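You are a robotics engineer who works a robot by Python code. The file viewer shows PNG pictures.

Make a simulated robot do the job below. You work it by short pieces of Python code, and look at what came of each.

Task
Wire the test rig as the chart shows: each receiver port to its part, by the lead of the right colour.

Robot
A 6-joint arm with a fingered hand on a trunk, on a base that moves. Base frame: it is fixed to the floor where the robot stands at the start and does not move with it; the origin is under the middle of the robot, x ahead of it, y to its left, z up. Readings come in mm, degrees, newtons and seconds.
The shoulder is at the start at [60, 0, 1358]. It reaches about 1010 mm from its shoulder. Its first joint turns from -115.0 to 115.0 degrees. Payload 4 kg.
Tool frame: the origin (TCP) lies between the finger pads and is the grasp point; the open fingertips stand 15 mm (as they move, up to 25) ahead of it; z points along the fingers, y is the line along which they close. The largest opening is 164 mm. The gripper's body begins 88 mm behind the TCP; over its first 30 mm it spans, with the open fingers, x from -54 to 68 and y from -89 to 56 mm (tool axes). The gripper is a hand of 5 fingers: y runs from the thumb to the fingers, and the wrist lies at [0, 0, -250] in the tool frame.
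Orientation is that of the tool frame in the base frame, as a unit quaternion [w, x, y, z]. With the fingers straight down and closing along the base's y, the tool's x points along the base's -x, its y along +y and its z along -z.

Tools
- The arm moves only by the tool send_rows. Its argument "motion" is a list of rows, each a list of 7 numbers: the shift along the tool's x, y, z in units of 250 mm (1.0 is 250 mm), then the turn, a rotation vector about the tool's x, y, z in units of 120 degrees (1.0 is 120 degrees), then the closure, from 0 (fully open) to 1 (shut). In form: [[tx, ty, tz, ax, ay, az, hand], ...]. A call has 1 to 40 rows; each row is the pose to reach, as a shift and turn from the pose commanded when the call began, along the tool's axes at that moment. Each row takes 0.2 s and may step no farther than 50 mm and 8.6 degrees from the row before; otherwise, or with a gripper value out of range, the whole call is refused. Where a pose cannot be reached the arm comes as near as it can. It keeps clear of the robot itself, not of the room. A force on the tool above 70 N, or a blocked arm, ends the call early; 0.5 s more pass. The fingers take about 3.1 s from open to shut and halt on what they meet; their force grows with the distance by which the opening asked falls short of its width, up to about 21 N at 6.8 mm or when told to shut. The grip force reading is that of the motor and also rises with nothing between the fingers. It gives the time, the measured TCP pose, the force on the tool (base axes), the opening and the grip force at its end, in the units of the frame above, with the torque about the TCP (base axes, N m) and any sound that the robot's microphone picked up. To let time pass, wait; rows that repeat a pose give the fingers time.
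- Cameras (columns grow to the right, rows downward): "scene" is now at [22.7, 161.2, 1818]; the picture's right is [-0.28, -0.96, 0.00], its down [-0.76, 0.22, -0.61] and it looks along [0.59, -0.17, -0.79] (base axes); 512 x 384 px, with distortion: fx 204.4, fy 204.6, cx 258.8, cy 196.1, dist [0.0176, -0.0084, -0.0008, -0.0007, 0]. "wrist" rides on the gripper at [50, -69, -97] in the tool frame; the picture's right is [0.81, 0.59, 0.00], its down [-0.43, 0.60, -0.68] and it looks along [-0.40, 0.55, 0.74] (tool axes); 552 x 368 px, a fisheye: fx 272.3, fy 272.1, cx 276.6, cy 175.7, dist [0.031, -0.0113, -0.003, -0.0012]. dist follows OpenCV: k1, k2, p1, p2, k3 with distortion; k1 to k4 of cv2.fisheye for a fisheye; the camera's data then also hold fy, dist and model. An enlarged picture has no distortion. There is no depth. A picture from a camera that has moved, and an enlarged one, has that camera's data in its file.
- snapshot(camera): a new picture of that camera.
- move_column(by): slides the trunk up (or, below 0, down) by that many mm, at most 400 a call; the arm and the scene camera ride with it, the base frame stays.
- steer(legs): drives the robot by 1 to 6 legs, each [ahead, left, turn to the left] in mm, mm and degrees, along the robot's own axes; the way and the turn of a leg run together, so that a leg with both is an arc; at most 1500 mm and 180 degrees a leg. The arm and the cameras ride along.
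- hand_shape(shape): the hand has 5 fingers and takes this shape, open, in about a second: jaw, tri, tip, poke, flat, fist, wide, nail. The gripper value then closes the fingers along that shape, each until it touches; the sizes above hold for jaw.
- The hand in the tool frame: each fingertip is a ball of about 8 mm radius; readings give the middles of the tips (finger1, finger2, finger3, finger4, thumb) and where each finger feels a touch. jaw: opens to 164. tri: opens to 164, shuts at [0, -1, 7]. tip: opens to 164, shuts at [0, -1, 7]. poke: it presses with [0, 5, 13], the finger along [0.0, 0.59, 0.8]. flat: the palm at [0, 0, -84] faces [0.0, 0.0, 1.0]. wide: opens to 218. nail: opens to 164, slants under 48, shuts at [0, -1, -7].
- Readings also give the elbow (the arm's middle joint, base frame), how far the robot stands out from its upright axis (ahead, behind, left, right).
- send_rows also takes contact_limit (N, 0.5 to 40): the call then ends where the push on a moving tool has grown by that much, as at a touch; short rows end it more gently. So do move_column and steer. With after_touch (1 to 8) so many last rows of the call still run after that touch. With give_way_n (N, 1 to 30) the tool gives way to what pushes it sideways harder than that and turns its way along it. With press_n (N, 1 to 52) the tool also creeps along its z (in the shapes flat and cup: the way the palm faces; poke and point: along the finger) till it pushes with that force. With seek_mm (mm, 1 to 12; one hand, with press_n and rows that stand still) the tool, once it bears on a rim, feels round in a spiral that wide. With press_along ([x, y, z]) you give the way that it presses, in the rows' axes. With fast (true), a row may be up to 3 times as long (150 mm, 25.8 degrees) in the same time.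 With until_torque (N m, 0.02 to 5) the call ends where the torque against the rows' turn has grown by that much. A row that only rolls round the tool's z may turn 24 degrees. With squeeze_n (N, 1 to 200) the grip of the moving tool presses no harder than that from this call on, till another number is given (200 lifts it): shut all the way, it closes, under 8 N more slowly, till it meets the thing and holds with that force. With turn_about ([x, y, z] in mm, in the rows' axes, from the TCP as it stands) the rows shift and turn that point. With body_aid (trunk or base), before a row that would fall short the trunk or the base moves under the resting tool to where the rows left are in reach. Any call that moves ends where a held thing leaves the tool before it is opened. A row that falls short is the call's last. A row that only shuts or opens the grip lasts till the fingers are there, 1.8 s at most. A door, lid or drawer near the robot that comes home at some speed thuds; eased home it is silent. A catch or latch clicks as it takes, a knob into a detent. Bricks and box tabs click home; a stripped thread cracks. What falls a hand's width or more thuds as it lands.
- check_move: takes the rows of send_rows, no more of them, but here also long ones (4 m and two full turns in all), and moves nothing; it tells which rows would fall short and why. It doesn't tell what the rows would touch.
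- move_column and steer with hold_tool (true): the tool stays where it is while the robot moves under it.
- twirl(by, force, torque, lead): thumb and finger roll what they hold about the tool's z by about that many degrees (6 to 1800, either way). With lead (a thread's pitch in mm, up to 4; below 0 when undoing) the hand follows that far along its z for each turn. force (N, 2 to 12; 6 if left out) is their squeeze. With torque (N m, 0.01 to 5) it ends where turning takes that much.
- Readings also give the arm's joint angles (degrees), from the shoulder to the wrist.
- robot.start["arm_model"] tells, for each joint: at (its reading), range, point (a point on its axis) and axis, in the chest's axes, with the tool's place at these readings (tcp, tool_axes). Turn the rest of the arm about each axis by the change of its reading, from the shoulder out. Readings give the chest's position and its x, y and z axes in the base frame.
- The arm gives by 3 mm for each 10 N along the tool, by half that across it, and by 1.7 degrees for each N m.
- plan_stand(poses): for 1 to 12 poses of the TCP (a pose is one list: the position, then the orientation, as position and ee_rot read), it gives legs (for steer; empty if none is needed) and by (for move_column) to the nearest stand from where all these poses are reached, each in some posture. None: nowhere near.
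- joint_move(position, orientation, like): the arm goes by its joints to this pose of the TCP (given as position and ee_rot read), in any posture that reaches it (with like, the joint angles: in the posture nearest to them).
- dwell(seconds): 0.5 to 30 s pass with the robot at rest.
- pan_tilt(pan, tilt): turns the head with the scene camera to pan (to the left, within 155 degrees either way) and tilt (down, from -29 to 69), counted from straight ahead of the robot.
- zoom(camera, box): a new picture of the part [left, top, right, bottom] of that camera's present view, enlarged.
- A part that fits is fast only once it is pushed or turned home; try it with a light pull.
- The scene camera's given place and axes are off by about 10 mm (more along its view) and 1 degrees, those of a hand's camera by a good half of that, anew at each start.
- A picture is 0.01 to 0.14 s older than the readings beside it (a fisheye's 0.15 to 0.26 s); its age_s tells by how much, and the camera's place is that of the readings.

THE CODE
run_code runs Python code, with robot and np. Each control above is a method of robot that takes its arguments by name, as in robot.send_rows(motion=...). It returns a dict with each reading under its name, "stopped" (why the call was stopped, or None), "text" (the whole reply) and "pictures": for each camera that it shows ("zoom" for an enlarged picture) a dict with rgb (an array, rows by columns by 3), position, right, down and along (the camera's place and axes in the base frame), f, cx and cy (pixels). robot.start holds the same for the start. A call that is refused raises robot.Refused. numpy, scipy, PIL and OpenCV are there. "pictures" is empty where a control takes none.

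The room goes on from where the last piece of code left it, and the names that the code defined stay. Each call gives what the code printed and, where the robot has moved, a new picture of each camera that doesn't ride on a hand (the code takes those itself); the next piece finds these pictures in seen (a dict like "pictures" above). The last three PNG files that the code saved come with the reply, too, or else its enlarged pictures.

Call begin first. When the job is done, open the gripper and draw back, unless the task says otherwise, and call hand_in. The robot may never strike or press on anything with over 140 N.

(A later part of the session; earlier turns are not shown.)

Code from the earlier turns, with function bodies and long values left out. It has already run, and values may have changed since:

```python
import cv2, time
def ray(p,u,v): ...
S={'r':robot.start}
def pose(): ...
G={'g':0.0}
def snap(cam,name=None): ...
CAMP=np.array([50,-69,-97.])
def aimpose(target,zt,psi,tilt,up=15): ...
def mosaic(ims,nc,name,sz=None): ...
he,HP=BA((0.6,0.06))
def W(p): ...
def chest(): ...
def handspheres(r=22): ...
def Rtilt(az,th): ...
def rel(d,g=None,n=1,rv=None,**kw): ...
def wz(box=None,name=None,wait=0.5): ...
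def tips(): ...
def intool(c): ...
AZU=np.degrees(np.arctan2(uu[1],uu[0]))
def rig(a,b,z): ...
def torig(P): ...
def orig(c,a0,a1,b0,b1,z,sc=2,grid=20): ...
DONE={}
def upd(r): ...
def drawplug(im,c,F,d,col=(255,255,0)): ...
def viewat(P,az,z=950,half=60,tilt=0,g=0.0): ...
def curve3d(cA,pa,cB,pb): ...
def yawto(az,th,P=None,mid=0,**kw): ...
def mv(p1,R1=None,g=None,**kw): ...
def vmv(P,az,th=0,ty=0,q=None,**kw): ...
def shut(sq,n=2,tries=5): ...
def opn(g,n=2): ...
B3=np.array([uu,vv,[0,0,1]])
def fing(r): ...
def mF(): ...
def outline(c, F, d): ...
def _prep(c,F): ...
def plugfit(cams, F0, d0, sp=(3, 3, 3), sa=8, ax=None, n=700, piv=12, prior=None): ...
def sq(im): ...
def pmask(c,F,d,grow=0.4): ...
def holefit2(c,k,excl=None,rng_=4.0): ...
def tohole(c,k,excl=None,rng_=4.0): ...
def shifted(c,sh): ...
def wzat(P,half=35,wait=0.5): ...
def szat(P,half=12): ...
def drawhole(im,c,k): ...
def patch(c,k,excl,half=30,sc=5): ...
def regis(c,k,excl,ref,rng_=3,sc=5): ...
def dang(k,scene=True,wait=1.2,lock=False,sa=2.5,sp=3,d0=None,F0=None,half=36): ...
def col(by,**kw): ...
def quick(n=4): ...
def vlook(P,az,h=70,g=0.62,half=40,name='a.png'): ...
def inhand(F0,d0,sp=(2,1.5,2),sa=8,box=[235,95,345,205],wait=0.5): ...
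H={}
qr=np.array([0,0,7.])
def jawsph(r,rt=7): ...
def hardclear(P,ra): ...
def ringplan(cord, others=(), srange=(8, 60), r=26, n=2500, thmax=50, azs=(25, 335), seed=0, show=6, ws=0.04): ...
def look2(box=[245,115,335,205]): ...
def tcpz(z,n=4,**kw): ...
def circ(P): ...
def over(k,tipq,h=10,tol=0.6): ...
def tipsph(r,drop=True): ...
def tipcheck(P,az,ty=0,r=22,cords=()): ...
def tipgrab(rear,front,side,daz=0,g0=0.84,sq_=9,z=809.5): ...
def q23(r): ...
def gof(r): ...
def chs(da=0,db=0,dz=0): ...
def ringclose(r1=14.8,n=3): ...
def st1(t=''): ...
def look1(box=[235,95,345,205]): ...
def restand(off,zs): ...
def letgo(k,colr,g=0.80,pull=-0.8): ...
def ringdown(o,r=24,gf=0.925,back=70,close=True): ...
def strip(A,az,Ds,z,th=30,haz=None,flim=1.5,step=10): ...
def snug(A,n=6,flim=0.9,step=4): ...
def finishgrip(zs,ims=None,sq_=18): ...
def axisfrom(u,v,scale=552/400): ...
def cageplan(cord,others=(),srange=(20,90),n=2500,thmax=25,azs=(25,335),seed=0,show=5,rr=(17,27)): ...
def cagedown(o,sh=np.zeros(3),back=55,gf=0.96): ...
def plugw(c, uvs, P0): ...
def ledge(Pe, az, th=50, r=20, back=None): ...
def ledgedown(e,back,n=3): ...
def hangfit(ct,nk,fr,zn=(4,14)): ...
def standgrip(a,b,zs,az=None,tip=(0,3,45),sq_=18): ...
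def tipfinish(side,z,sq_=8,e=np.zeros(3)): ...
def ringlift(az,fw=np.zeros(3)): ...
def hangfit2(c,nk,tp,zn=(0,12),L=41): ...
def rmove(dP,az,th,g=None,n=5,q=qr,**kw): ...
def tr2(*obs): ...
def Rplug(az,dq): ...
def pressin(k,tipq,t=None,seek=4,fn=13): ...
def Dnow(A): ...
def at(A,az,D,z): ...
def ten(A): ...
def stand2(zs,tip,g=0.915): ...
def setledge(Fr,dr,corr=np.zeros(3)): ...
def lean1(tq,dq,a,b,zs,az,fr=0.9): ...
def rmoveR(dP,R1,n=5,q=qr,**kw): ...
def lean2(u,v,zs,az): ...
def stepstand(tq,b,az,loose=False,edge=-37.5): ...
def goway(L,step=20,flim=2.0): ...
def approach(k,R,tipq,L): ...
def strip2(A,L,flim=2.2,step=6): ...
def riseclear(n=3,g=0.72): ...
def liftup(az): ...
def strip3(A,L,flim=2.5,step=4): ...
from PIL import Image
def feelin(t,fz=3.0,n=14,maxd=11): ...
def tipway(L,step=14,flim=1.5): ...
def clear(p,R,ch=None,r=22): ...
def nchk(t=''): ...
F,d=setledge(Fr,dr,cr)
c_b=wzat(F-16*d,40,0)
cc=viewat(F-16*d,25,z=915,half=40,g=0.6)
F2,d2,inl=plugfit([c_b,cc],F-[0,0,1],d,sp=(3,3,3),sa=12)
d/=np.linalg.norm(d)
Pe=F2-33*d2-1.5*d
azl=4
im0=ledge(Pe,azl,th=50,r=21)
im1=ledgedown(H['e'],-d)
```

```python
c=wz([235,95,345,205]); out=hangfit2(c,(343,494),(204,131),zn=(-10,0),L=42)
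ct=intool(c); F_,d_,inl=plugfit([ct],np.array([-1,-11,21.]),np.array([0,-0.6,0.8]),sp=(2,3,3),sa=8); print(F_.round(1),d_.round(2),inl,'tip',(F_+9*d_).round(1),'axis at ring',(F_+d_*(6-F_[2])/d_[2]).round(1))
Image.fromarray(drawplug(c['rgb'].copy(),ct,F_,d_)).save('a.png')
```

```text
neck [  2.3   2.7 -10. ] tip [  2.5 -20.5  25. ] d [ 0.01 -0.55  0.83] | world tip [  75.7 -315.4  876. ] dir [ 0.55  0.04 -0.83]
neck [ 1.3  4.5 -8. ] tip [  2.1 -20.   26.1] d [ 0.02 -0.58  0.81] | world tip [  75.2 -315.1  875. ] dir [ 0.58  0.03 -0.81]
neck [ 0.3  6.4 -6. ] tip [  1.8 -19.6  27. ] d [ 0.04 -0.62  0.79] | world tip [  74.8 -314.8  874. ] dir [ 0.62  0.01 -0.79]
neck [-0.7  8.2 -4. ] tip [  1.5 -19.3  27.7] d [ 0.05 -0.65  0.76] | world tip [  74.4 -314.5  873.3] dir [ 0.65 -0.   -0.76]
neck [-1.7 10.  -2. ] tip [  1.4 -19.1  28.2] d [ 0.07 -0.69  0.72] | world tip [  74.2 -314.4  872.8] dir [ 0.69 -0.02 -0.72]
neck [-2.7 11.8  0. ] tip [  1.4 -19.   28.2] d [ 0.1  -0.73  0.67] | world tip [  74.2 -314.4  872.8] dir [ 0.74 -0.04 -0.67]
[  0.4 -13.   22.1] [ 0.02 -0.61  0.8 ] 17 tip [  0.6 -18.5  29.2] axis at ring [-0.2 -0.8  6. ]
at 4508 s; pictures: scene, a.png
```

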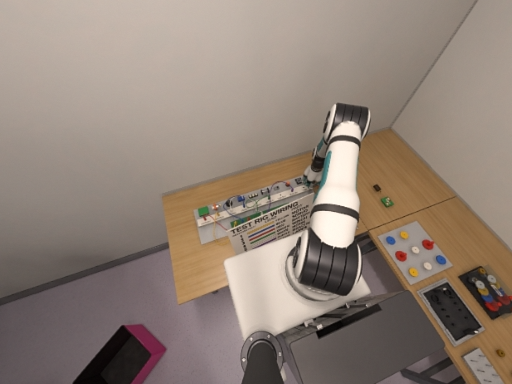

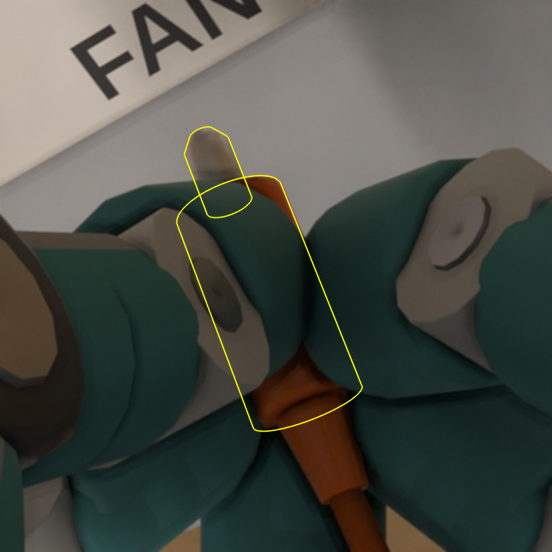

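```python
tq=np.array([0.7,-18.7,29.0]); print(G)
vmv(rig(-30,-308,865),8,0,0,tq,step=12); vmv(rig(-44,-305,835),10,0,0,tq,step=10); st1()
stepstand(tq,-305,10); st1(); print(torig(pose()[0]))
```

```text
{'g': 0.9216867469879518}
 None 15.6 2.5 [[6.2, -3.1, 6.4], [5.0, 5.0, 5.0], [-3.5, 6.2, 4.7], [-6.8, -1.6, 5.9], [0.3, -9.0, 7.0]] [[7.5, 10.0, 5.3], [-0.2, -13.1, 5.2]]
pin [ -42.49 -303.2   815.56]
True 27.299999999999955 [0.14 0.21 0.49]
28.8 [-5.06 -0.81  5.17] 14.8 3.0
 None 14.8 3.0 [[5.9, -1.7, 5.5], [4.0, 5.3, 6.3], [-5.4, 7.3, 6.9], [-5.7, -4.1, 6.2], None] [[8.4, 11.1, 5.0], [-0.2, -13.1, 5.2]]
[ -55.18 -305.91  831.8 ]
at 4519 s; pictures: scene, a.png
```

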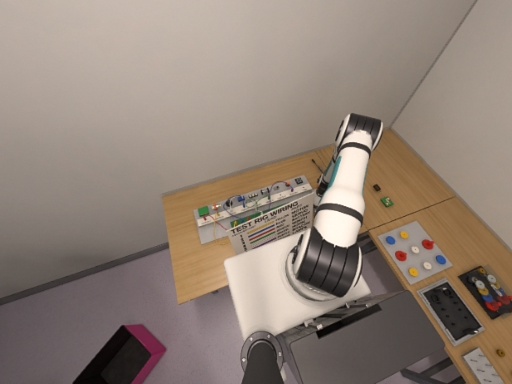

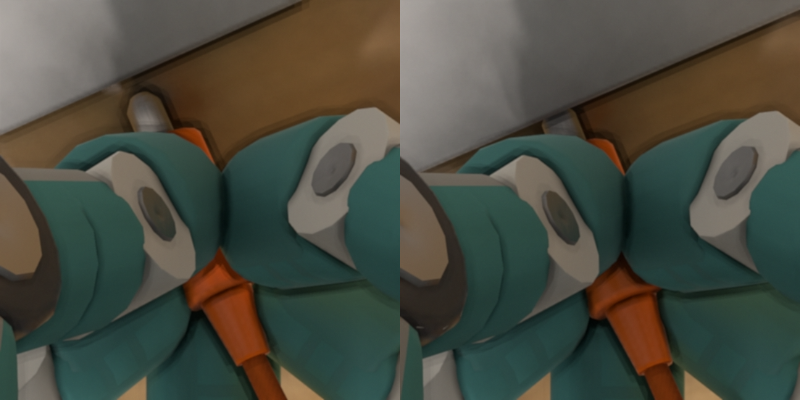

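```python
upd(robot.send_rows(motion=[[0,0,0,0,0,0,0.916]]*2,squeeze_n=3)); G['g']=0.916; f=mF(); print(f,S['r']['finger_gap'],S['r']['finger_force']); ims=[]
dirn=B3.T@np.array([np.cos(np.radians(10)),np.sin(np.radians(10)),0])
for i in range(7):
    dz=np.clip(0.35*(f[2]-1.0)+0.6,-0.5,2.2); rel(dirn*2.3+[0,0,dz],n=3); f=mF(); P=torig(pose()[0]); print(P.round(1),round(P[2]-803,1),f,S['r']['finger_gap'],S['r']['finger_force'])
    if i%2==0: ims.append(wz([235,95,345,205],wait=0)['rgb'])
    if np.linalg.norm(f)>7 or P[0]>-41.5: break
ims.append(wz([235,95,345,205],wait=0)['rgb']); mosaic(ims[-4:],4,'a.png',(380,380))
```

```text
[-3.1  -0.47  3.43] 14.7 0.0
[ -51.4 -308.3  832.5] 29.5 [-0.14 -0.13  0.16] 13.9 0.0
[ -50.1 -307.1  832.1] 29.1 [0.05 0.09 0.04] 13.9 0.0
[ -47.7 -305.1  832.4] 29.4 [-0.1   0.04 -0.25] 13.8 0.1
[ -45.9 -306.6  832.1] 29.1 [-0.23  0.22  0.3 ] 14.2 0.1
[ -44.1 -304.3  833.2] 30.2 [-0.51  0.06  0.35] 14.1 0.1
[ -39.6 -305.2  833. ] 30.0 [-0.64 -0.17  0.27] 14.1 0.0
at 4529 s; pictures: scene, a.png
```

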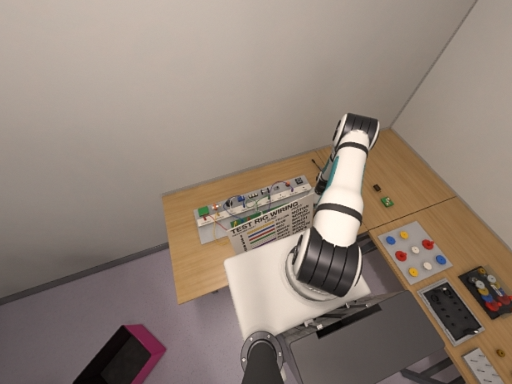

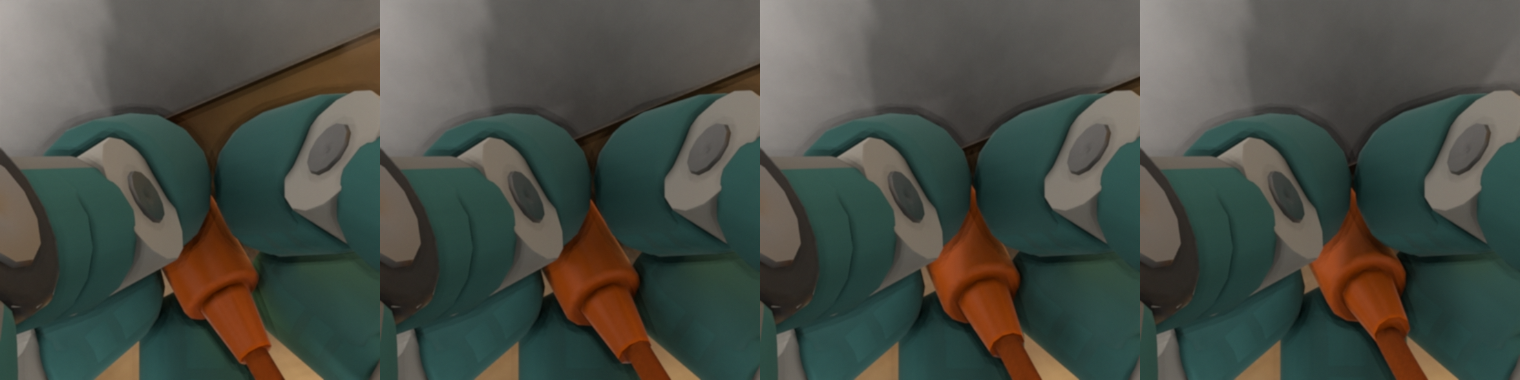

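```python
rel(B3.T@np.array([-0.5,0,803+32.5-pose()[0][2]]),n=3); print(mF(),torig(pose()[0])); c0=wz([245,115,335,205],wait=0)
shut(18); H['tipz']=pose()[0][2]-803; rel(B3.T@np.array([-2,0,16]),n=4); c=wz([245,115,335,205]); H['c']=c; st1('held'); print(H['tipz'],mF()); mosaic([c0['rgb'],c['rgb']],2,'a.png',(800,800))
```

```text
[-0.38  0.34 -0.35] [ -40.63 -304.2   836.5 ]
shut gap 4.7 ff 14.3 f2 [7.5 8.7 6.4] f3 [-8.   8.5  8.3]
[[6.1, -2.6, 5.9], [4.8, 6.4, 6.8], [-3.5, 6.4, 7.5], [-5.1, -0.3, 6.9], [0.2, -5.0, 6.3]] [-0.86  0.3   0.3 ]
held None 4.3 17.8 [[5.3, -2.4, 6.3], [4.5, 6.8, 6.7], [-3.5, 6.5, 8.2], [-5.7, -0.7, 7.1], [0.2, -5.4, 6.9]] [[7.5, 8.7, 6.4], [0.3, -10.1, 6.2]]
33.700000000000045 [-0.4  -0.1  -0.21]
at 4533 s; pictures: scene, a.png
```

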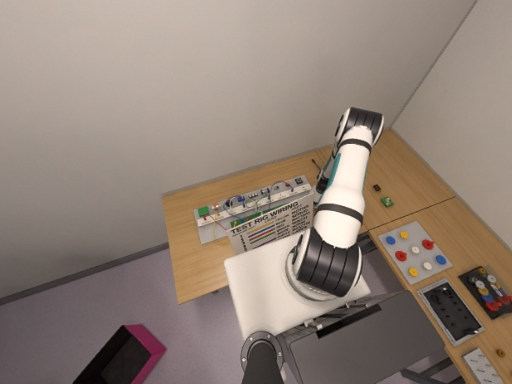

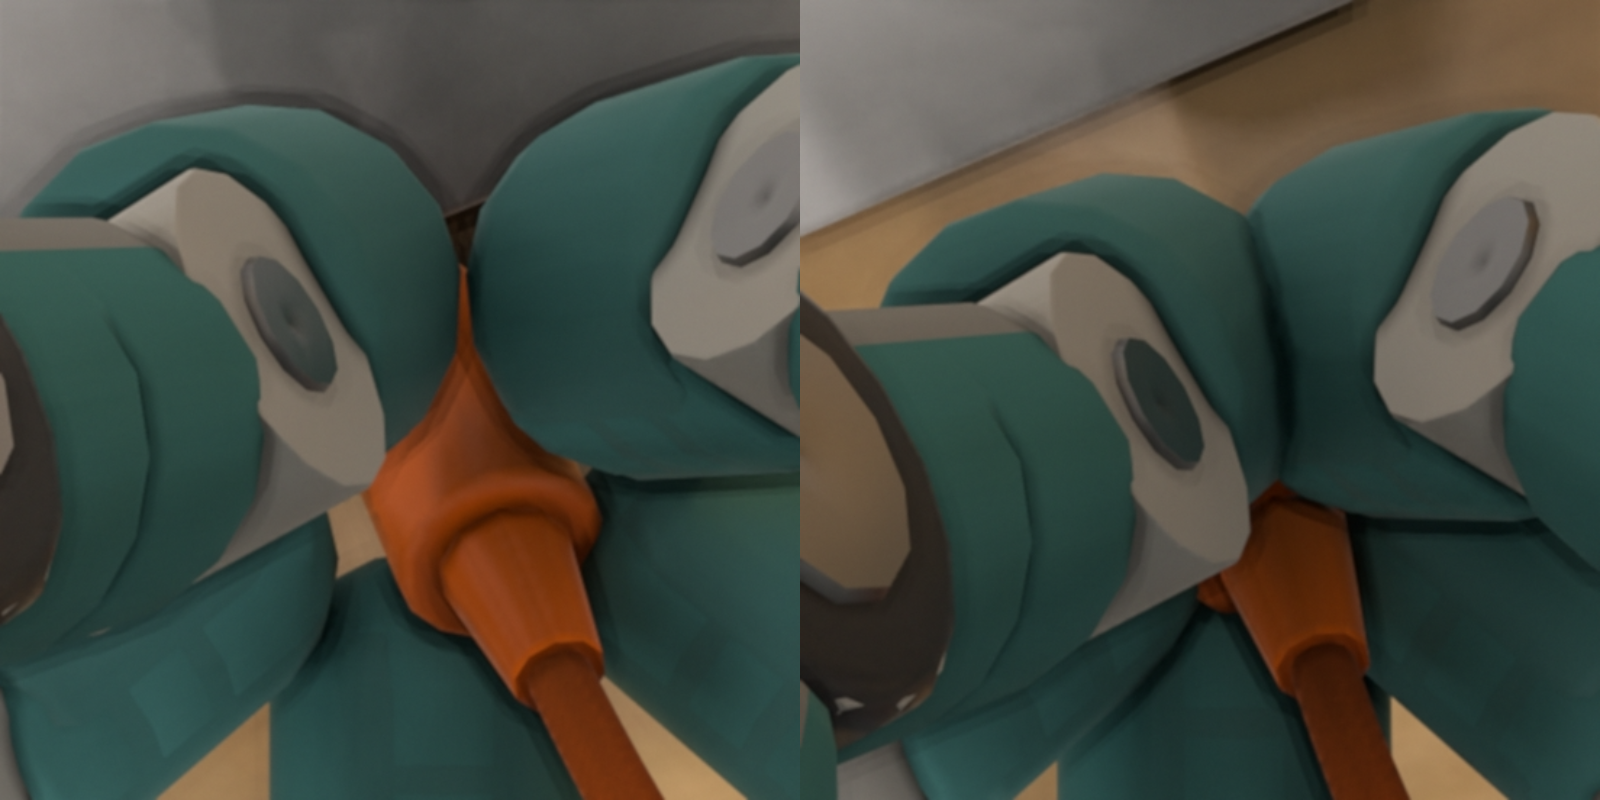

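```python
tipq,dq=axisfrom(262,334); S['heard']=None
goway([((-20,-300,890),25),((10,-240,900),70),((10,-160,905),110),((0,-90,905),126)],step=14)
c=wz([245,115,335,205]); Image.fromarray(cv2.resize(c['rgb'],(400,400))).save('c.png')
t=approach('7',Rplug(126,dq),tipq,[(0,-78,862),(0,-76,842)])
```

```text
neck [ 2.7  2.4 -8.3] ring [0.3 1.  6.7] tip [-2.5 -0.7 33.7] tilt 10.4
(-20, -300, 890) 25 [-0.48 -0.34  0.14] 17.9 None None
(10, -240, 900) 70 [ 0.26 -0.03  0.13] 17.8 None None
(10, -160, 905) 110 [ 0.03 -0.06 -0.14] 17.9 None None
(0, -90, 905) 126 [-0.27  0.37  0.11] 18.3 None None
Traceback (most recent call last):
  File "code621", line 4, in <module>
    t=approach('7',Rplug(126,dq),tipq,[(0,-78,862),(0,-76,842)])
  File "code514", line 3, in approach
    r=mv(rig(*P)-R@tipq,R,step=9); f=mF(); print(P,f,S['heard'])
  File "code166", line 4, in mv
    r=_mv0(p1,R1,g,**kw); p,R=pose(); e=np.linalg.norm(p-p1); ea=np.degrees(Rot.from_matrix(R.T@R1).magnitude())
  File "code28", line 15, in mv
    if c is None or c['m']<1.5 or c['chart']<mc or c['wall']<mw or c['table']<mt: raise RuntimeError(f'unsafe path {c}')
                                                                                  ^^^^^^^^^^^^^^^^^^^^^^^^^^^^^^^^^^^^^^
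RuntimeError: unsafe path {'m': 1.3, 'chart': 21.0, 'wall': 295.0, 'table': 78.6}
at 4543 s; pictures: scene, c.png
```

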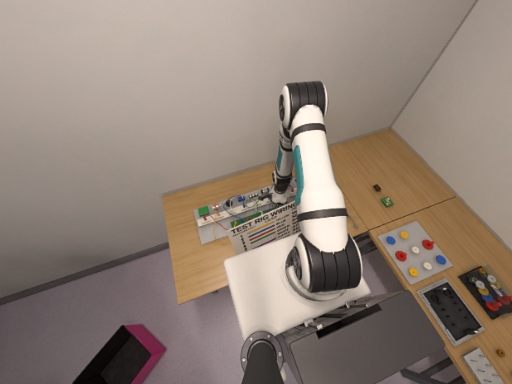

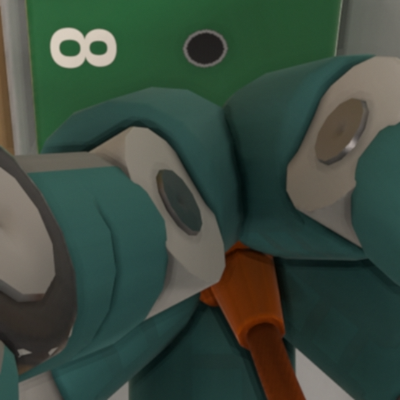

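```python
print(torig(chest()[0]))
for az in (126,54):
  R=Rplug(az,dq)
  for dz in (0,-90,-190):
    print(az,dz,[ (lambda c_: (c_['q'].tolist(),c_['m'],c_['chart']) if c_ else None)(clear(rig(0,-76,z)-R@tipq,R,chs(dz=dz),r=14)) for z in (870,817)])
print(clear(*pose(),chs(dz=-90),r=14),clear(*pose(),chs(dz=-190),r=14))
```

```text
[-460.1    10.74 1438.9 ]
126 0 [([14.0, 65.0, 117.0, 163.0, 12.0, -123.0], 1.4, 21.0), ([14.0, 74.0, 110.0, 165.0, 14.0, -126.0], -0.9, 6.0)]
126 -90 [([14.0, 50.0, 126.0, 146.0, 6.0, -107.0], 17.8, 21.0), ([14.0, 59.0, 121.0, 159.0, 10.0, -120.0], 4.9, 6.0)]
126 -190 [([14.0, 32.0, 133.0, 32.0, 7.0, 8.0], 14.3, 21.0), ([14.0, 41.0, 130.0, 101.0, 4.0, -61.0], 17.4, 6.0)]
54 0 [([6.0, 65.0, 113.0, -113.0, 10.0, -127.0], 33.5, 49.0), ([6.0, 74.0, 107.0, -122.0, 11.0, -118.0], 40.3, 40.0)]
54 -90 [([6.0, 50.0, 123.0, -78.0, 9.0, -163.0], 9.1, 49.0), ([6.0, 59.0, 118.0, -102.0, 9.0, -139.0], 29.4, 40.0)]
54 -190 [([6.0, 33.0, 129.0, -37.0, 15.0, 155.0], 17.0, 49.0), ([6.0, 42.0, 126.0, -55.0, 11.0, 174.0], -2.0, 40.0)]
{'q': array([ 14.,  49., 119.,  -1.,  11.,  41.]), 'm': 27.8, 'chart': 59.0, 'wall': 295.0, 'table': 97.5} {'q': array([ 14.,  33., 125.,  -0.,  21.,  40.]), 'm': 22.0, 'chart': 59.0, 'wall': 295.0, 'table': 97.5}
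at 4543 s; pictures: none, as the robot has not moved
```

```python
goway([((5,-90,905),58)],step=14)
t=approach('7',Rplug(58,dq),tipq,[(0,-78,862),(0,-76,842)])
```

```text
(5, -90, 905) 58 [ 0.14 -0.14 -0.4 ] 17.5 None None
Traceback (most recent call last):
  File "code623", line 2, in <module>
    t=approach('7',Rplug(58,dq),tipq,[(0,-78,862),(0,-76,842)])
  File "code514", line 3, in approach
    r=mv(rig(*P)-R@tipq,R,step=9); f=mF(); print(P,f,S['heard'])
  File "code166", line 4, in mv
    r=_mv0(p1,R1,g,**kw); p,R=pose(); e=np.linalg.norm(p-p1); ea=np.degrees(Rot.from_matrix(R.T@R1).magnitude())
  File "code28", line 15, in mv
    if c is None or c['m']<1.5 or c['chart']<mc or c['wall']<mw or c['table']<mt: raise RuntimeError(f'unsafe path {c}')
                                                                                  ^^^^^^^^^^^^^^^^^^^^^^^^^^^^^^^^^^^^^^
RuntimeError: unsafe path {'m': -99, 'chart': 46.0, 'wall': 248.0, 'table': 78.6}
at 4547 s; pictures: scene
```

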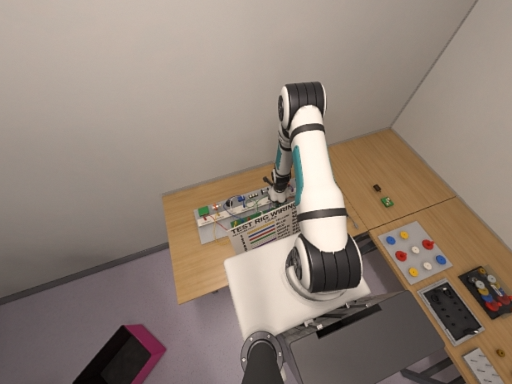

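```python
for dz in (-90,-190,-250):
  for az in (66,75,90,105,115):
    R=Rplug(az,dq); o=[]
    for z in (870,817):
        c_=clear(rig(0,-76,z)-R@tipq,R,chs(dz=dz),r=14); o.append((c_['q'][3:].tolist(),c_['m'],c_['chart']))
    print(dz,az,o)
```

```text
-90 66 [([-97.0, 8.0, -156.0], 15.7, 41.0), ([-122.0, 9.0, -131.0], 28.1, 30.0)]
-90 75 [([-114.0, 7.0, -149.0], 22.2, 36.0), ([-137.0, 9.0, -126.0], 27.1, 24.0)]
-90 90 [([-144.0, 6.0, -136.0], 19.8, 29.0), ([-158.0, 10.0, -122.0], 6.1, 15.0)]
-90 105 [([-173.0, 6.0, -123.0], -9.5, 24.0), ([-176.0, 10.0, -121.0], -12.0, 9.0)]
-90 115 [([167.0, 6.0, -115.0], -3.5, 22.0), ([172.0, 10.0, -120.0], -8.4, 7.0)]
-190 66 [([-39.0, 12.0, 145.0], 16.4, 41.0), ([-66.0, 8.0, 172.0], 0.2, 30.0)]
-190 75 [([-39.0, 10.0, 135.0], 15.5, 36.0), ([-75.0, 7.0, 172.0], 0.3, 24.0)]
-190 90 [([-33.0, 7.0, 112.0], 14.5, 29.0), ([-98.0, 4.0, 178.0], -6.3, 15.0)]
-190 105 [([-8.0, 5.0, 72.0], 14.0, 24.0), ([-155.0, 2.0, -141.0], 8.7, 9.0)]
-190 115 [([15.0, 5.0, 37.0], 14.0, 22.0), ([137.0, 2.0, -85.0], 17.1, 7.0)]
-250 66 [([-24.0, 19.0, 129.0], 14.5, 41.0), ([-36.0, 13.0, 142.0], 16.1, 28.0)]
-250 75 [([-22.0, 17.0, 117.0], 13.6, 36.0), ([-36.0, 11.0, 132.0], 15.2, 23.0)]
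-250 90 [([-15.0, 15.0, 94.0], 12.5, 29.0), ([-29.0, 8.0, 109.0], 14.1, 15.0)]
-250 105 [([-3.0, 13.0, 66.0], 12.0, 24.0), ([-7.0, 6.0, 70.0], 13.7, 9.0)]
-250 115 [([6.0, 13.0, 46.0], 12.0, 22.0), ([13.0, 6.0, 39.0], 13.7, 7.0)]
at 4547 s; pictures: none, as the robot has not moved
```

```python
goway([((8,-90,905),66)],step=14)
r=col(-250,hold_tool=True); print(r['stopped'],torig(pose()[0]),torig(chest()[0]),r['joint angles']); st1()
t=approach('7',Rplug(66,dq),tipq,[(0,-78,862),(0,-76,842)])
```

```text
(8, -90, 905) 66 [-0.03 -0.1  -0.1 ] 17.7 None None
None [  8.64 -90.4  913.4 ] [-461.87   11.55 1190.2 ] [13.5, 25.2, 0.0, 124.7, 0.1, 30.1, 100.4]
 None 4.4 17.8 [[6.1, -1.3, 7.0], [5.1, 5.8, 7.3], [-4.3, 5.7, 7.7], [-5.3, -0.9, 7.0], [-0.2, -5.0, 7.1]] [[7.5, 8.7, 6.4], [-0.4, -9.4, 6.2]]
(0, -78, 862) [ 0.11  0.02 -0.4 ] None
(0, -76, 842) [-0.05  0.22 -0.11] None
tip [-1.1  1.7 16.9] hole 86
tip [-0.7 -0.4 11.3] hole 82
tip [ 0.1  0.  11.4] hole 75
at 4561 s; pictures: scene, a.png
```

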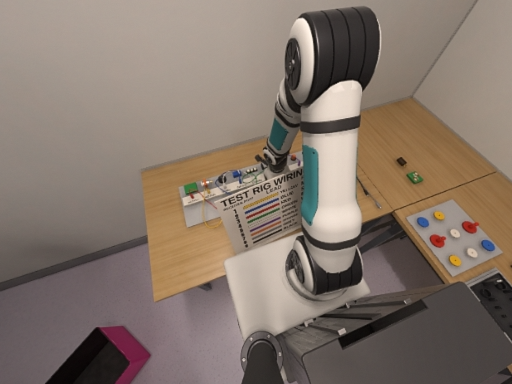

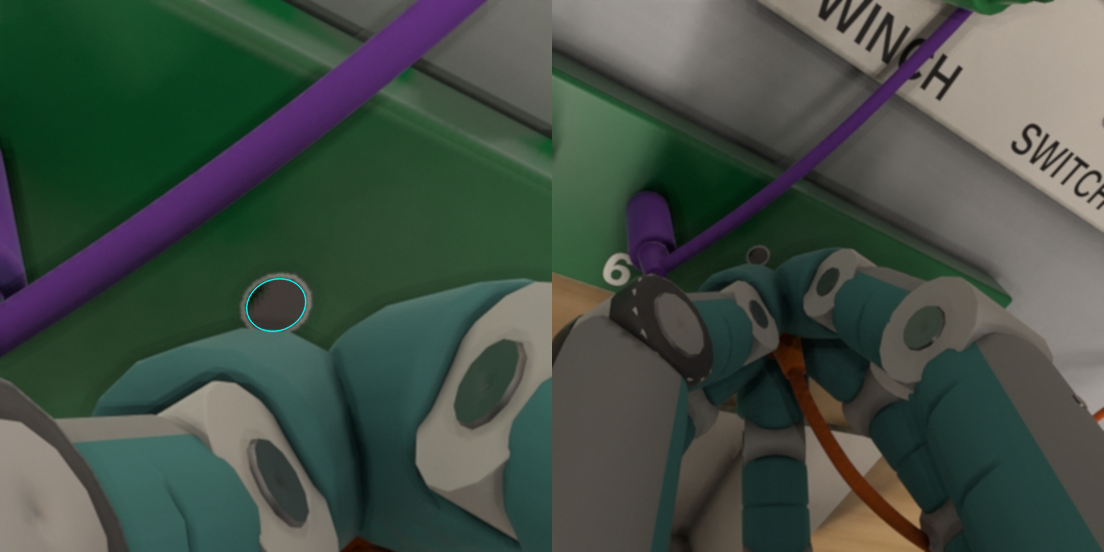

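```python
def push2(seek=3,fn=14):
    p0=pose()[0]; al=[float(x) for x in pose()[1].T@[0,0,-1]]; S['heard']=None; kw=dict(seek_mm=seek) if seek else {}
    r=upd(robot.send_rows(motion=[[0,0,0,0,0,0,1.0]]*(3 if seek else 6),press_n=fn,press_along=al,**kw))
    print(r['stopped'],'depth',round(H['z0']-pose()[0][2],1),B3@(pose()[0]-p0),mF(),S['heard'],S['r']['finger_gap'],S['r']['finger_force']); return S['heard'] is not None and 'snap' in S['heard']
dd,f=feelin(t)
ok=S['heard'] is not None
if not ok: ok=push2(seek=(0 if dd>3 else 3))
c=wz([190,30,430,270],'a.png')
```

```text
-1.0 [0.71 0.46 0.51] None
-0.2 [ 0.72 -0.96  0.76] None
0.7 [ 0.68 -0.64  2.09] None
3.7 [-0.43 -0.78  3.56] None
   >> heard: snap
None depth 9.0 [ 1.06  0.58 -5.3 ] [-0.05  0.24  7.32] heard: snap 4.7 17.7
at 4570 s; pictures: scene, a.png
```

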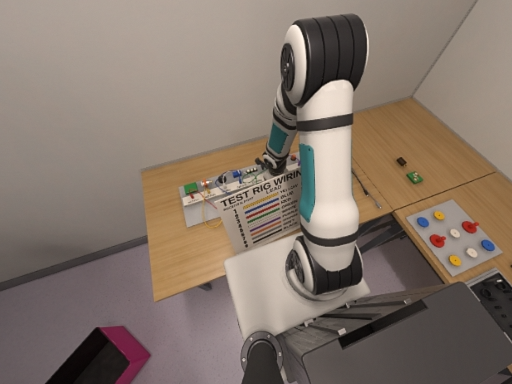

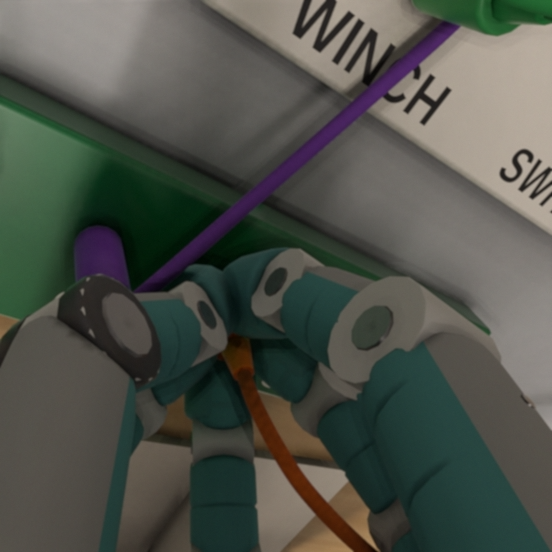

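```python
letgo('7','orange',g=0.82); riseclear(); print(DONE); w=wz([0,0,551,367],'w.png')
```

```text
pull [ 0.89 -2.53 -0.81] tcp z 850.7 None
open [-0.15 -0.67  0.83] [None, None, None, None, [-8.7, -36.3, -13.5]]
None [ 0.17 -0.02 -0.25]
[-0.01  0.05 -0.12] None
clear [ 0.01 -0.37 -0.06]
{'5': 'white', 'BATTERY': 'red', '3': 'red', 'HORN': 'white', 'SERVO': 'blue', '2': 'blue', 'WINCH': 'green', '4': 'green', 'MOTOR': 'yellow', '1': 'yellow', '6': 'purple', 'BEACON': 'purple', '7': 'orange'}
at 4590 s; pictures: scene, a.png, w.png
```

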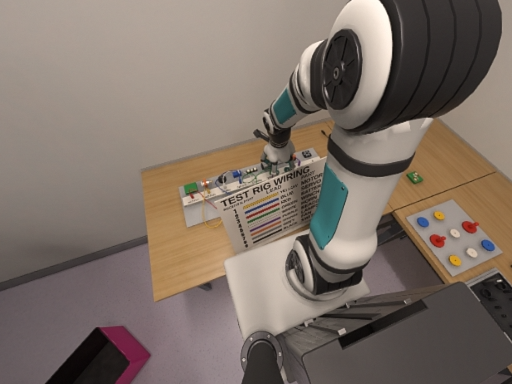

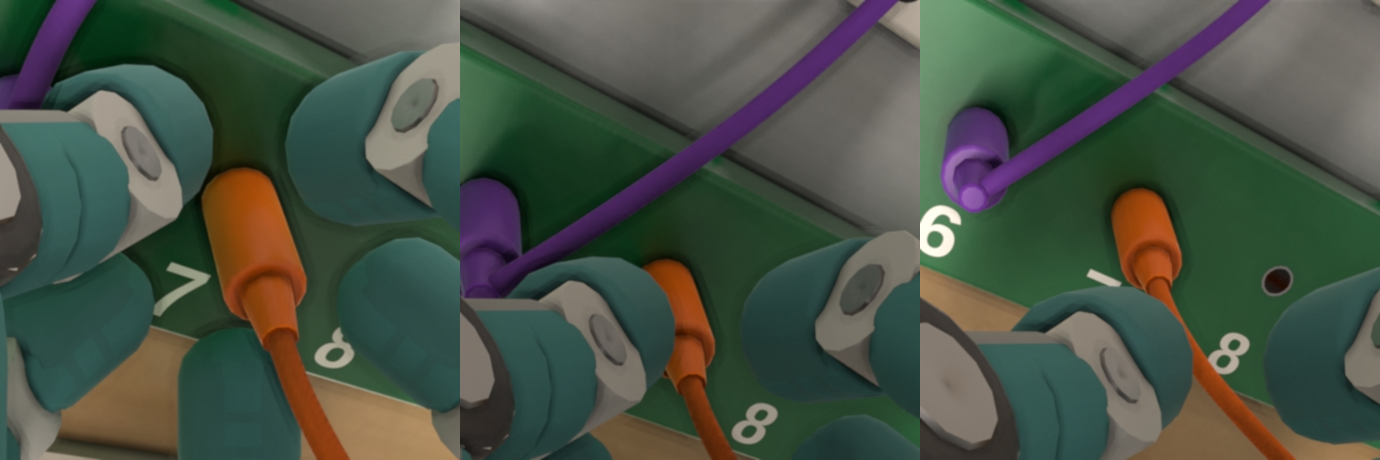

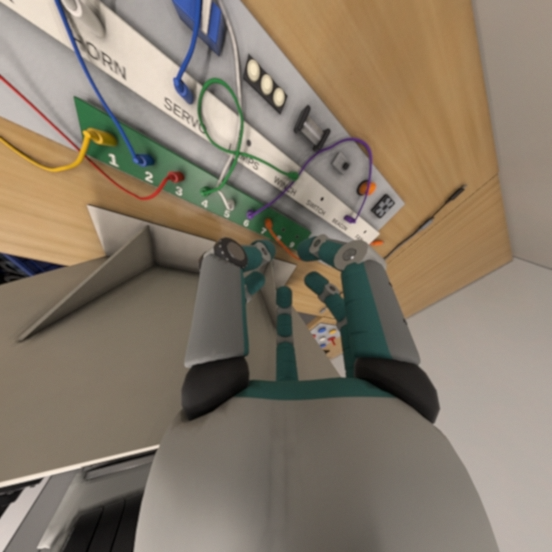

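```python
r=col(160); print(torig(pose()[0]),torig(chest()[0]))
goway([((40,-160,1080),80)],step=30)
for az in (90,180,30):
    p,R=aimpose(rig(-20,-170,840),1000,AZU+az-90,0,up=14); print(az,torig(p).round(0),torig(p+R@CAMP).round(0),clear(p,R,r=50))
```

```text
[  -0.73  -72.06 1159.4 ] [-462.09   11.91 1348.4 ]
(40, -160, 1080) 80 [ 0.04 -0.24  0.37] 0.0 None None
90 [  13. -125. 1000.] [  63.  -56. 1097.] {'q': array([ 18.,  37., 120.,   0.,  23.,  72.]), 'm': 27.1, 'chart': 41.0, 'wall': 254.0, 'table': 185.0}
180 [ -65. -137. 1000.] [-134.  -87. 1097.] {'q': array([ 24.,  32., 132.,   0.,  16., -24.]), 'm': 15.0, 'chart': -18.0, 'wall': 344.0, 'table': 185.0}
30 [  36. -176. 1000.] [ 120. -185. 1097.] {'q': array([ 23.,  40., 112.,   0.,  27., 127.]), 'm': 34.5, 'chart': 53.0, 'wall': 211.0, 'table': 185.0}
at 4595 s; pictures: scene
```

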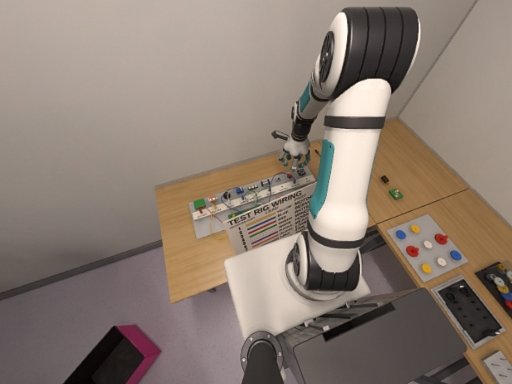

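```python
cA=viewat(rig(-20,-170,840),30,z=990,half=100,g=0.3)
cB=viewat(rig(0,-190,840),125,z=990,half=100,g=0.3); print(torig(cA['position']),torig(cB['position']))
mosaic([cA['rgb'],cB['rgb']],2,'a.png')
p,R=aimpose(rig(-20,-330,805),1040,AZU+100-90,0,up=14); mv(p,R); wT=W(snap('wrist')); Image.fromarray(orig(wT,-260,160,-500,-60,806,sc=1.6,grid=40)).save('o.png')
```

```text
[ 118.69 -178.32 1086.12] [  -3.4   -49.8  1089.64]
Traceback (most recent call last):
  File "code629", line 4, in <module>
    p,R=aimpose(rig(-20,-330,805),1040,AZU+100-90,0,up=14); mv(p,R); wT=W(snap('wrist')); Image.fromarray(orig(wT,-260,160,-500,-60,806,sc=1.6,grid=40)).save('o.png')
                                                            ~~^^^^^
  File "code166", line 4, in mv
    r=_mv0(p1,R1,g,**kw); p,R=pose(); e=np.linalg.norm(p-p1); ea=np.degrees(Rot.from_matrix(R.T@R1).magnitude())
  File "code28", line 15, in mv
    if c is None or c['m']<1.5 or c['chart']<mc or c['wall']<mw or c['table']<mt: raise RuntimeError(f'unsafe path {c}')
                                                                                  ^^^^^^^^^^^^^^^^^^^^^^^^^^^^^^^^^^^^^^
RuntimeError: unsafe path {'m': 26.4, 'chart': 9.0, 'wall': 236.0, 'table': 177.8}
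at 4601 s; pictures: scene, a.png
```

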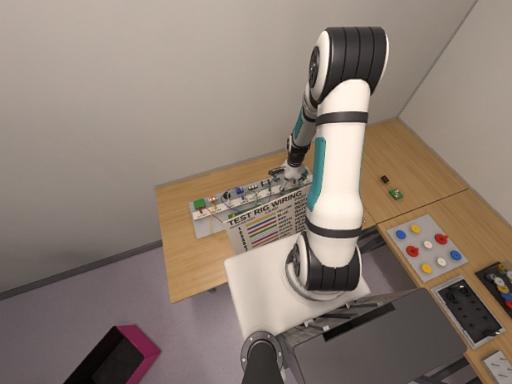

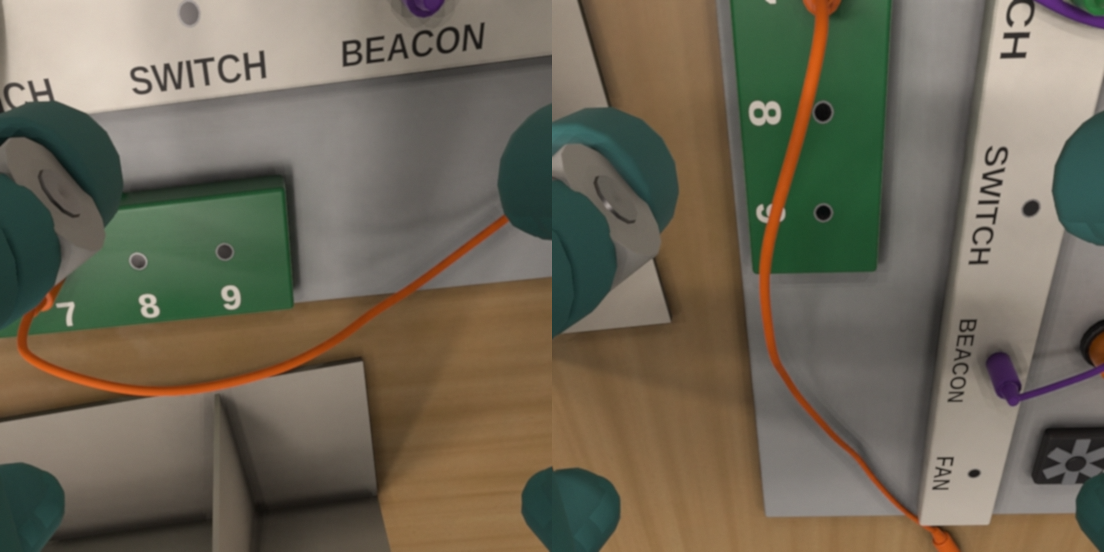

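```python
pA=[(50,370),(110,387),(170,393),(230,385),(290,363),(350,330),(420,282),(500,222)]
pB=[(270,0),(265,60),(252,120),(232,180),(216,250),(215,310),(225,365),(255,405),(305,458),(340,500),(385,535)]
C3=curve3d(cA,pA,cB,pB); print(C3.round(1))
for uv in [(305,458),(340,500),(385,535)]:
    o,d_=ray(cB,*uv); print(torig(o+d_*(810-o[2])/d_[2]).round(0))
```

```text
[[  -4.   -91.4  898.3    0. ]
 [ -11.4 -112.   901.7    0.1]
 [ -17.3 -132.5  900.3    0.1]
 [ -19.6 -154.2  895.8    0. ]
 [ -19.6 -176.8  885.2    0. ]
 [ -19.1 -201.5  867.1    0. ]
 [  -8.4 -230.7  853.9    0. ]
 [   8.1 -262.3  843.5    0. ]]
[  20. -306.  810.]
[  43. -342.  810.]
[  76. -377.  810.]
at 4601 s; pictures: none, as the robot has not moved
```

```python
cord=np.array([(76,-377,808),(42,-335,816),(22,-295,831),(8.1,-262.3,843.5),(-8.4,-230.7,853.9),(-19.1,-201.5,867.1),(-19.6,-176.8,885.2),(-19.6,-154.2,895.8),(-17.3,-132.5,900.3),(-11.4,-112,901.7),(-4,-91.4,898.3),(0,-79,882),(0,-76,859),(0,-76,830)])
purp=np.array([(86,-228,830),(86,-228,859),(130,-215,860),(170,-180,850)])
res=ringplan(cord,[purp],srange=(150,250),r=22,thmax=55,azs=(230,310),ws=0.0)
```

```text
score s az th ty | angle cord hard other | point | m chart
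[[   3.2  224.7  273.5   25.     2.8   28.8    3.7   34.5   80.4  -19.3 -190.   875.6   30.5   31. ]
 [   3.1  230.5  274.9   25.1    4.6   28.6    3.6   37.5   83.3  -19.4 -185.3  879.    30.9   34. ]
 [   3.   209.8  279.2   34.3    7.2   28.1    3.7   23.6   72.   -18.9 -202.   866.9   33.5   41. ]
 [   3.   237.1  290.7   20.3   24.4   33.     3.6   38.7   80.5  -19.5 -180.   882.9   41.6   62. ]
 [   2.7  240.1  286.2   38.5   19.3   19.3    3.6   31.7   88.3  -19.6 -177.5  884.7   36.8   56. ]]
at 4601 s; pictures: none, as the robot has not moved
```

```python
goway([((60,-230,1000),125)],step=30); opn(gof(22),3); yawto(275,0,rig(60,-230,1000)); S['heard']=None
o=res[2]; ringdown(o,r=22,gf=0.95)
```

```text
(60, -230, 1000) 125 [-0.32 -0.06  0.  ] 0.0 None None
corr [-0.73  0.4   0.35]
None None [0.11 0.3  0.57]
closed None 6.9 0.1 None [[7.3, 11.2, 7.2], [-0.6, -13.2, 6.9]]
at 4623 s; pictures: scene, a.png
```

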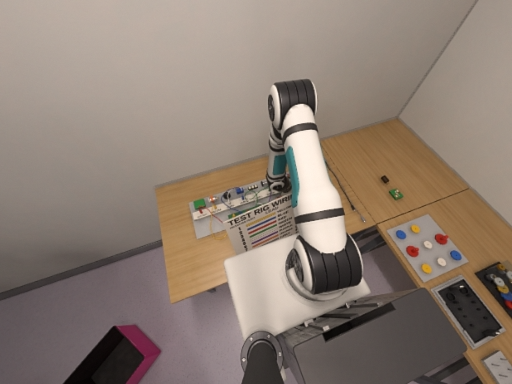

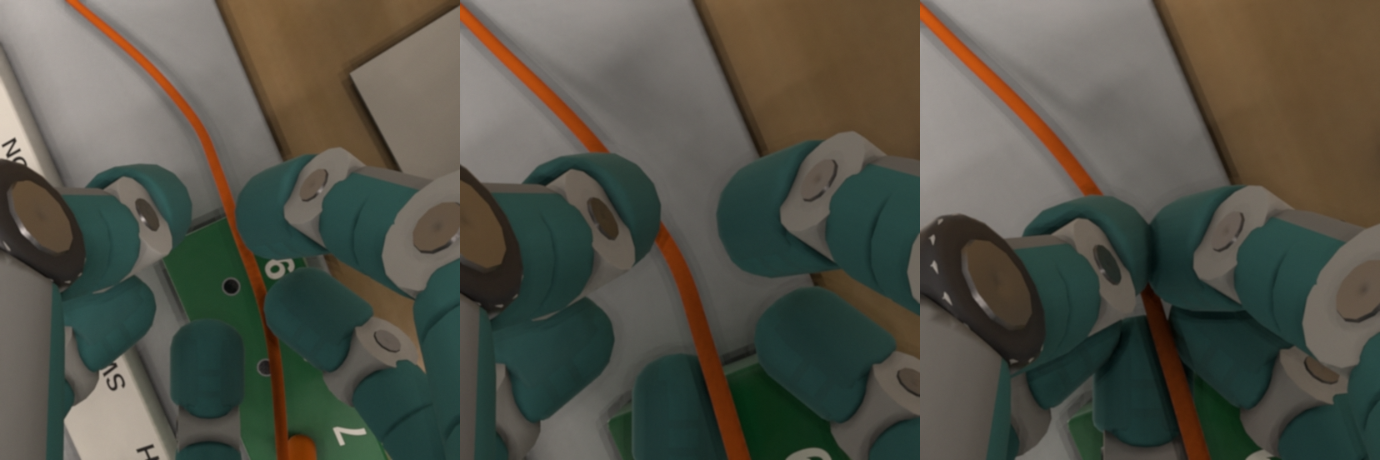

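```python
A=HP['7']+[0,0,33]
vmv(rig(-14,-225,862),283,45,0,qr,step=6,astep=4)
strip3(A,[((-3,-265,856),286,52),((10,-305,852),286,55),((20,-345,848),284,56),((28,-380,843),282,56)],step=6)
```

```text
Traceback (most recent call last):
  File "code633", line 2, in <module>
    vmv(rig(-14,-225,862),283,45,0,qr,step=6,astep=4)
    ~~~^^^^^^^^^^^^^^^^^^^^^^^^^^^^^^^^^^^^^^^^^^^^^^
  File "code196", line 3, in vmv
    R=Rtilt(AZU+az,th)@Ry(ty); kw.setdefault('step',30); kw.setdefault('astep',7); return mv(np.array(P)-R@(QV if q is None else q),R,**kw)
                                                                                          ~~^^^^^^^^^^^^^^^^^^^^^^^^^^^^^^^^^^^^^^^^^^^^^^^
  File "code166", line 4, in mv
    r=_mv0(p1,R1,g,**kw); p,R=pose(); e=np.linalg.norm(p-p1); ea=np.degrees(Rot.from_matrix(R.T@R1).magnitude())
  File "code28", line 15, in mv
    if c is None or c['m']<1.5 or c['chart']<mc or c['wall']<mw or c['table']<mt: raise RuntimeError(f'unsafe path {c}')
                                                                                  ^^^^^^^^^^^^^^^^^^^^^^^^^^^^^^^^^^^^^^
RuntimeError: unsafe path {'m': 30.7, 'chart': 5.0, 'wall': 308.0, 'table': 47.1}
at 4623 s; pictures: none, as the robot has not moved
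```

```python
for P in [(-8,-230,862),(0,-270,856),(10,-310,852),(20,-350,848),(28,-385,843),(45,-440,840)]:
    o=[]
    for az in (262,268,274,280):
        R=Rtilt(AZU+az,52); c_=clear(rig(*P)-R@qr,R,r=12); hs_=handspheres(12); Q=torig(hs_[:,:3]@R.T+rig(*P)-R@qr); o.append((az,c_['m'],c_['chart'],round(hardclear(Q,hs_[:,3]))))
    print(P,o)
```

```text
(-8, -230, 862) [(262, 28.6, 52.0, 28), (268, 29.1, 47.0, 28), (274, 28.9, 35.0, 28), (280, 28.0, 17.0, 28)]
(0, -270, 856) [(262, 29.0, 59.0, 30), (268, 29.5, 54.0, 32), (274, 29.4, 37.0, 32), (280, 28.5, 20.0, 32)]
(10, -310, 852) [(262, 29.6, 71.0, 18), (268, 30.3, 56.0, 24), (274, 30.3, 41.0, 28), (280, 29.6, 23.0, 28)]
(20, -350, 848) [(262, 30.5, 72.0, 14), (268, 31.5, 57.0, 16), (274, 31.7, 41.0, 19), (280, 31.3, 25.0, 23)]
(28, -385, 843) [(262, 31.4, 72.0, 9), (268, 32.7, 57.0, 9), (274, 33.3, 41.0, 11), (280, 33.2, 24.0, 14)]
(45, -440, 840) [(262, 33.1, 71.0, 21), (268, 35.1, 58.0, 20), (274, 36.4, 45.0, 19), (280, 37.0, 29.0, 18)]
at 4623 s; pictures: none, as the robot has not moved
```

```python
vmv(rig(-12,-222,864),273,42,0,qr,step=6,astep=4)
strip3(A,[((-2,-265,857),273,52),((8,-305,852),273,54),((16,-345,848),274,56),((22,-380,845),274,56)],step=6)
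```

```text
(-2, -265, 857) 190 T -0.34 [-0.46 -0.34  0.09] 6.9 None None
(8, -305, 852) 228 T 0.27 [-0.16  0.26  0.13] 6.9 None None
(16, -345, 848) 272 T 0.05 [ 0.07  0.05 -0.06] 6.9 None None
(22, -380, 845) 304 T 0.42 [ 0.19  0.45 -0.18] 6.9 None None
at 4635 s; pictures: scene, a.png
```

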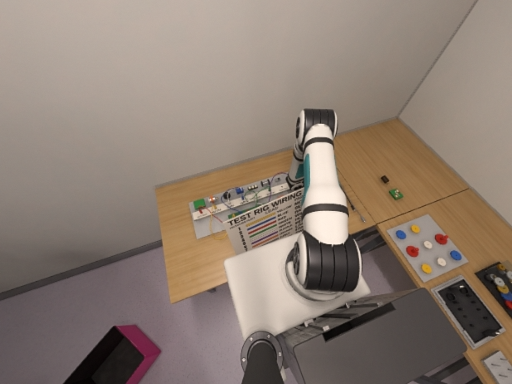

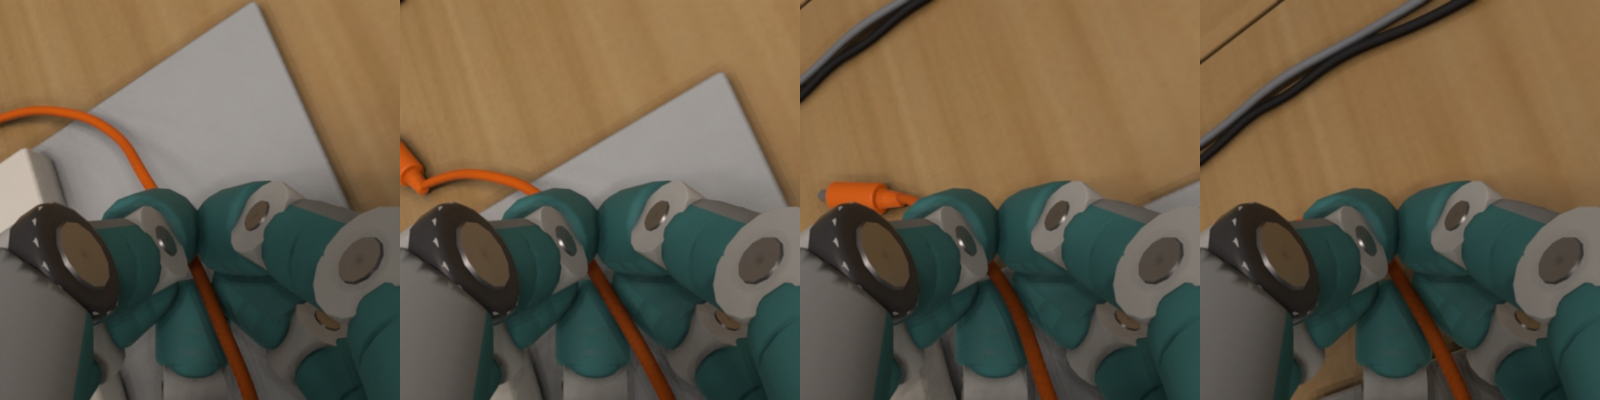

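```python
strip3(A,[((28,-405,842),274,56),((33,-425,840),274,56),((37,-440,838),274,56),((40,-450,838),274,56)],step=4,flim=1.8)
```

```text
(28, -405, 842) 330 T 0.4 [0.13 0.41 0.11] 7.3 None None
(33, -425, 840) 350 T 0.24 [-0.17  0.22  0.04] 7.3 None None
(37, -440, 838) 368 T 0.24 [ 0.25  0.27 -0.11] 7.3 None None
(40, -450, 838) 376 T -0.04 [-0.19 -0.06 -0.06] 7.3 None None
at 4644 s; pictures: scene, a.png
```

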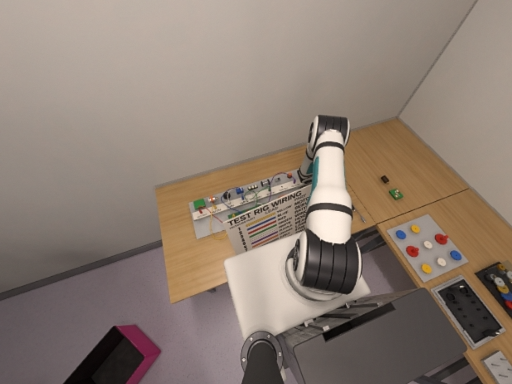

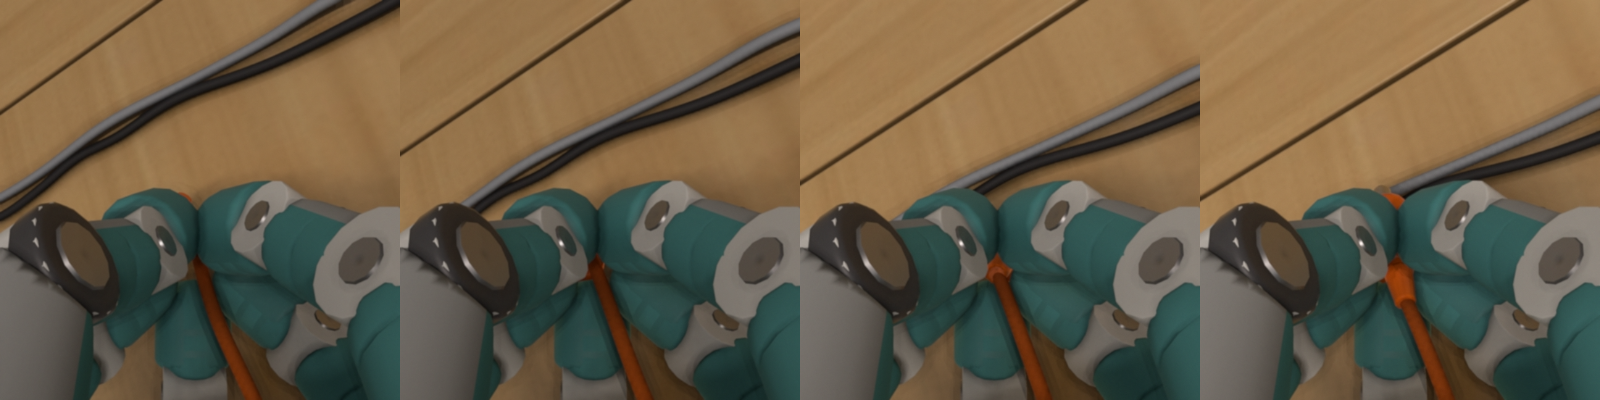

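```python
c=wz([235,95,345,205]); ct=intool(c); st1(); print(S['r']['fingertips'])
F_,d_,inl=plugfit([ct],np.array([0,-4,30.]),np.array([0,-0.2,0.98]),sp=(3,4,4),sa=10); print(F_.round(1),d_.round(2),inl,'tip',(F_+9*d_).round(1),'neck',(F_-33*d_).round(1))
mosaic([c['rgb'],drawplug(c['rgb'].copy(),ct,F_,d_)],2,'a.png')
```

```text
None 7.3 0.1 None [[7.1, 10.1, 6.9], [-0.6, -13.2, 6.9]]
[[11.7, -4.7, 6.8], [7.1, 10.1, 6.9], [-6.6, 9.7, 7.4], [-11.3, -4.2, 6.5], [-0.6, -13.2, 6.9]]
[-4.1 -3.5 32.4] [-0.14 -0.22  0.96] 8 tip [-5.4 -5.5 41.1] neck [0.6 3.8 0.6]
at 4644 s; pictures: scene, a.png
```

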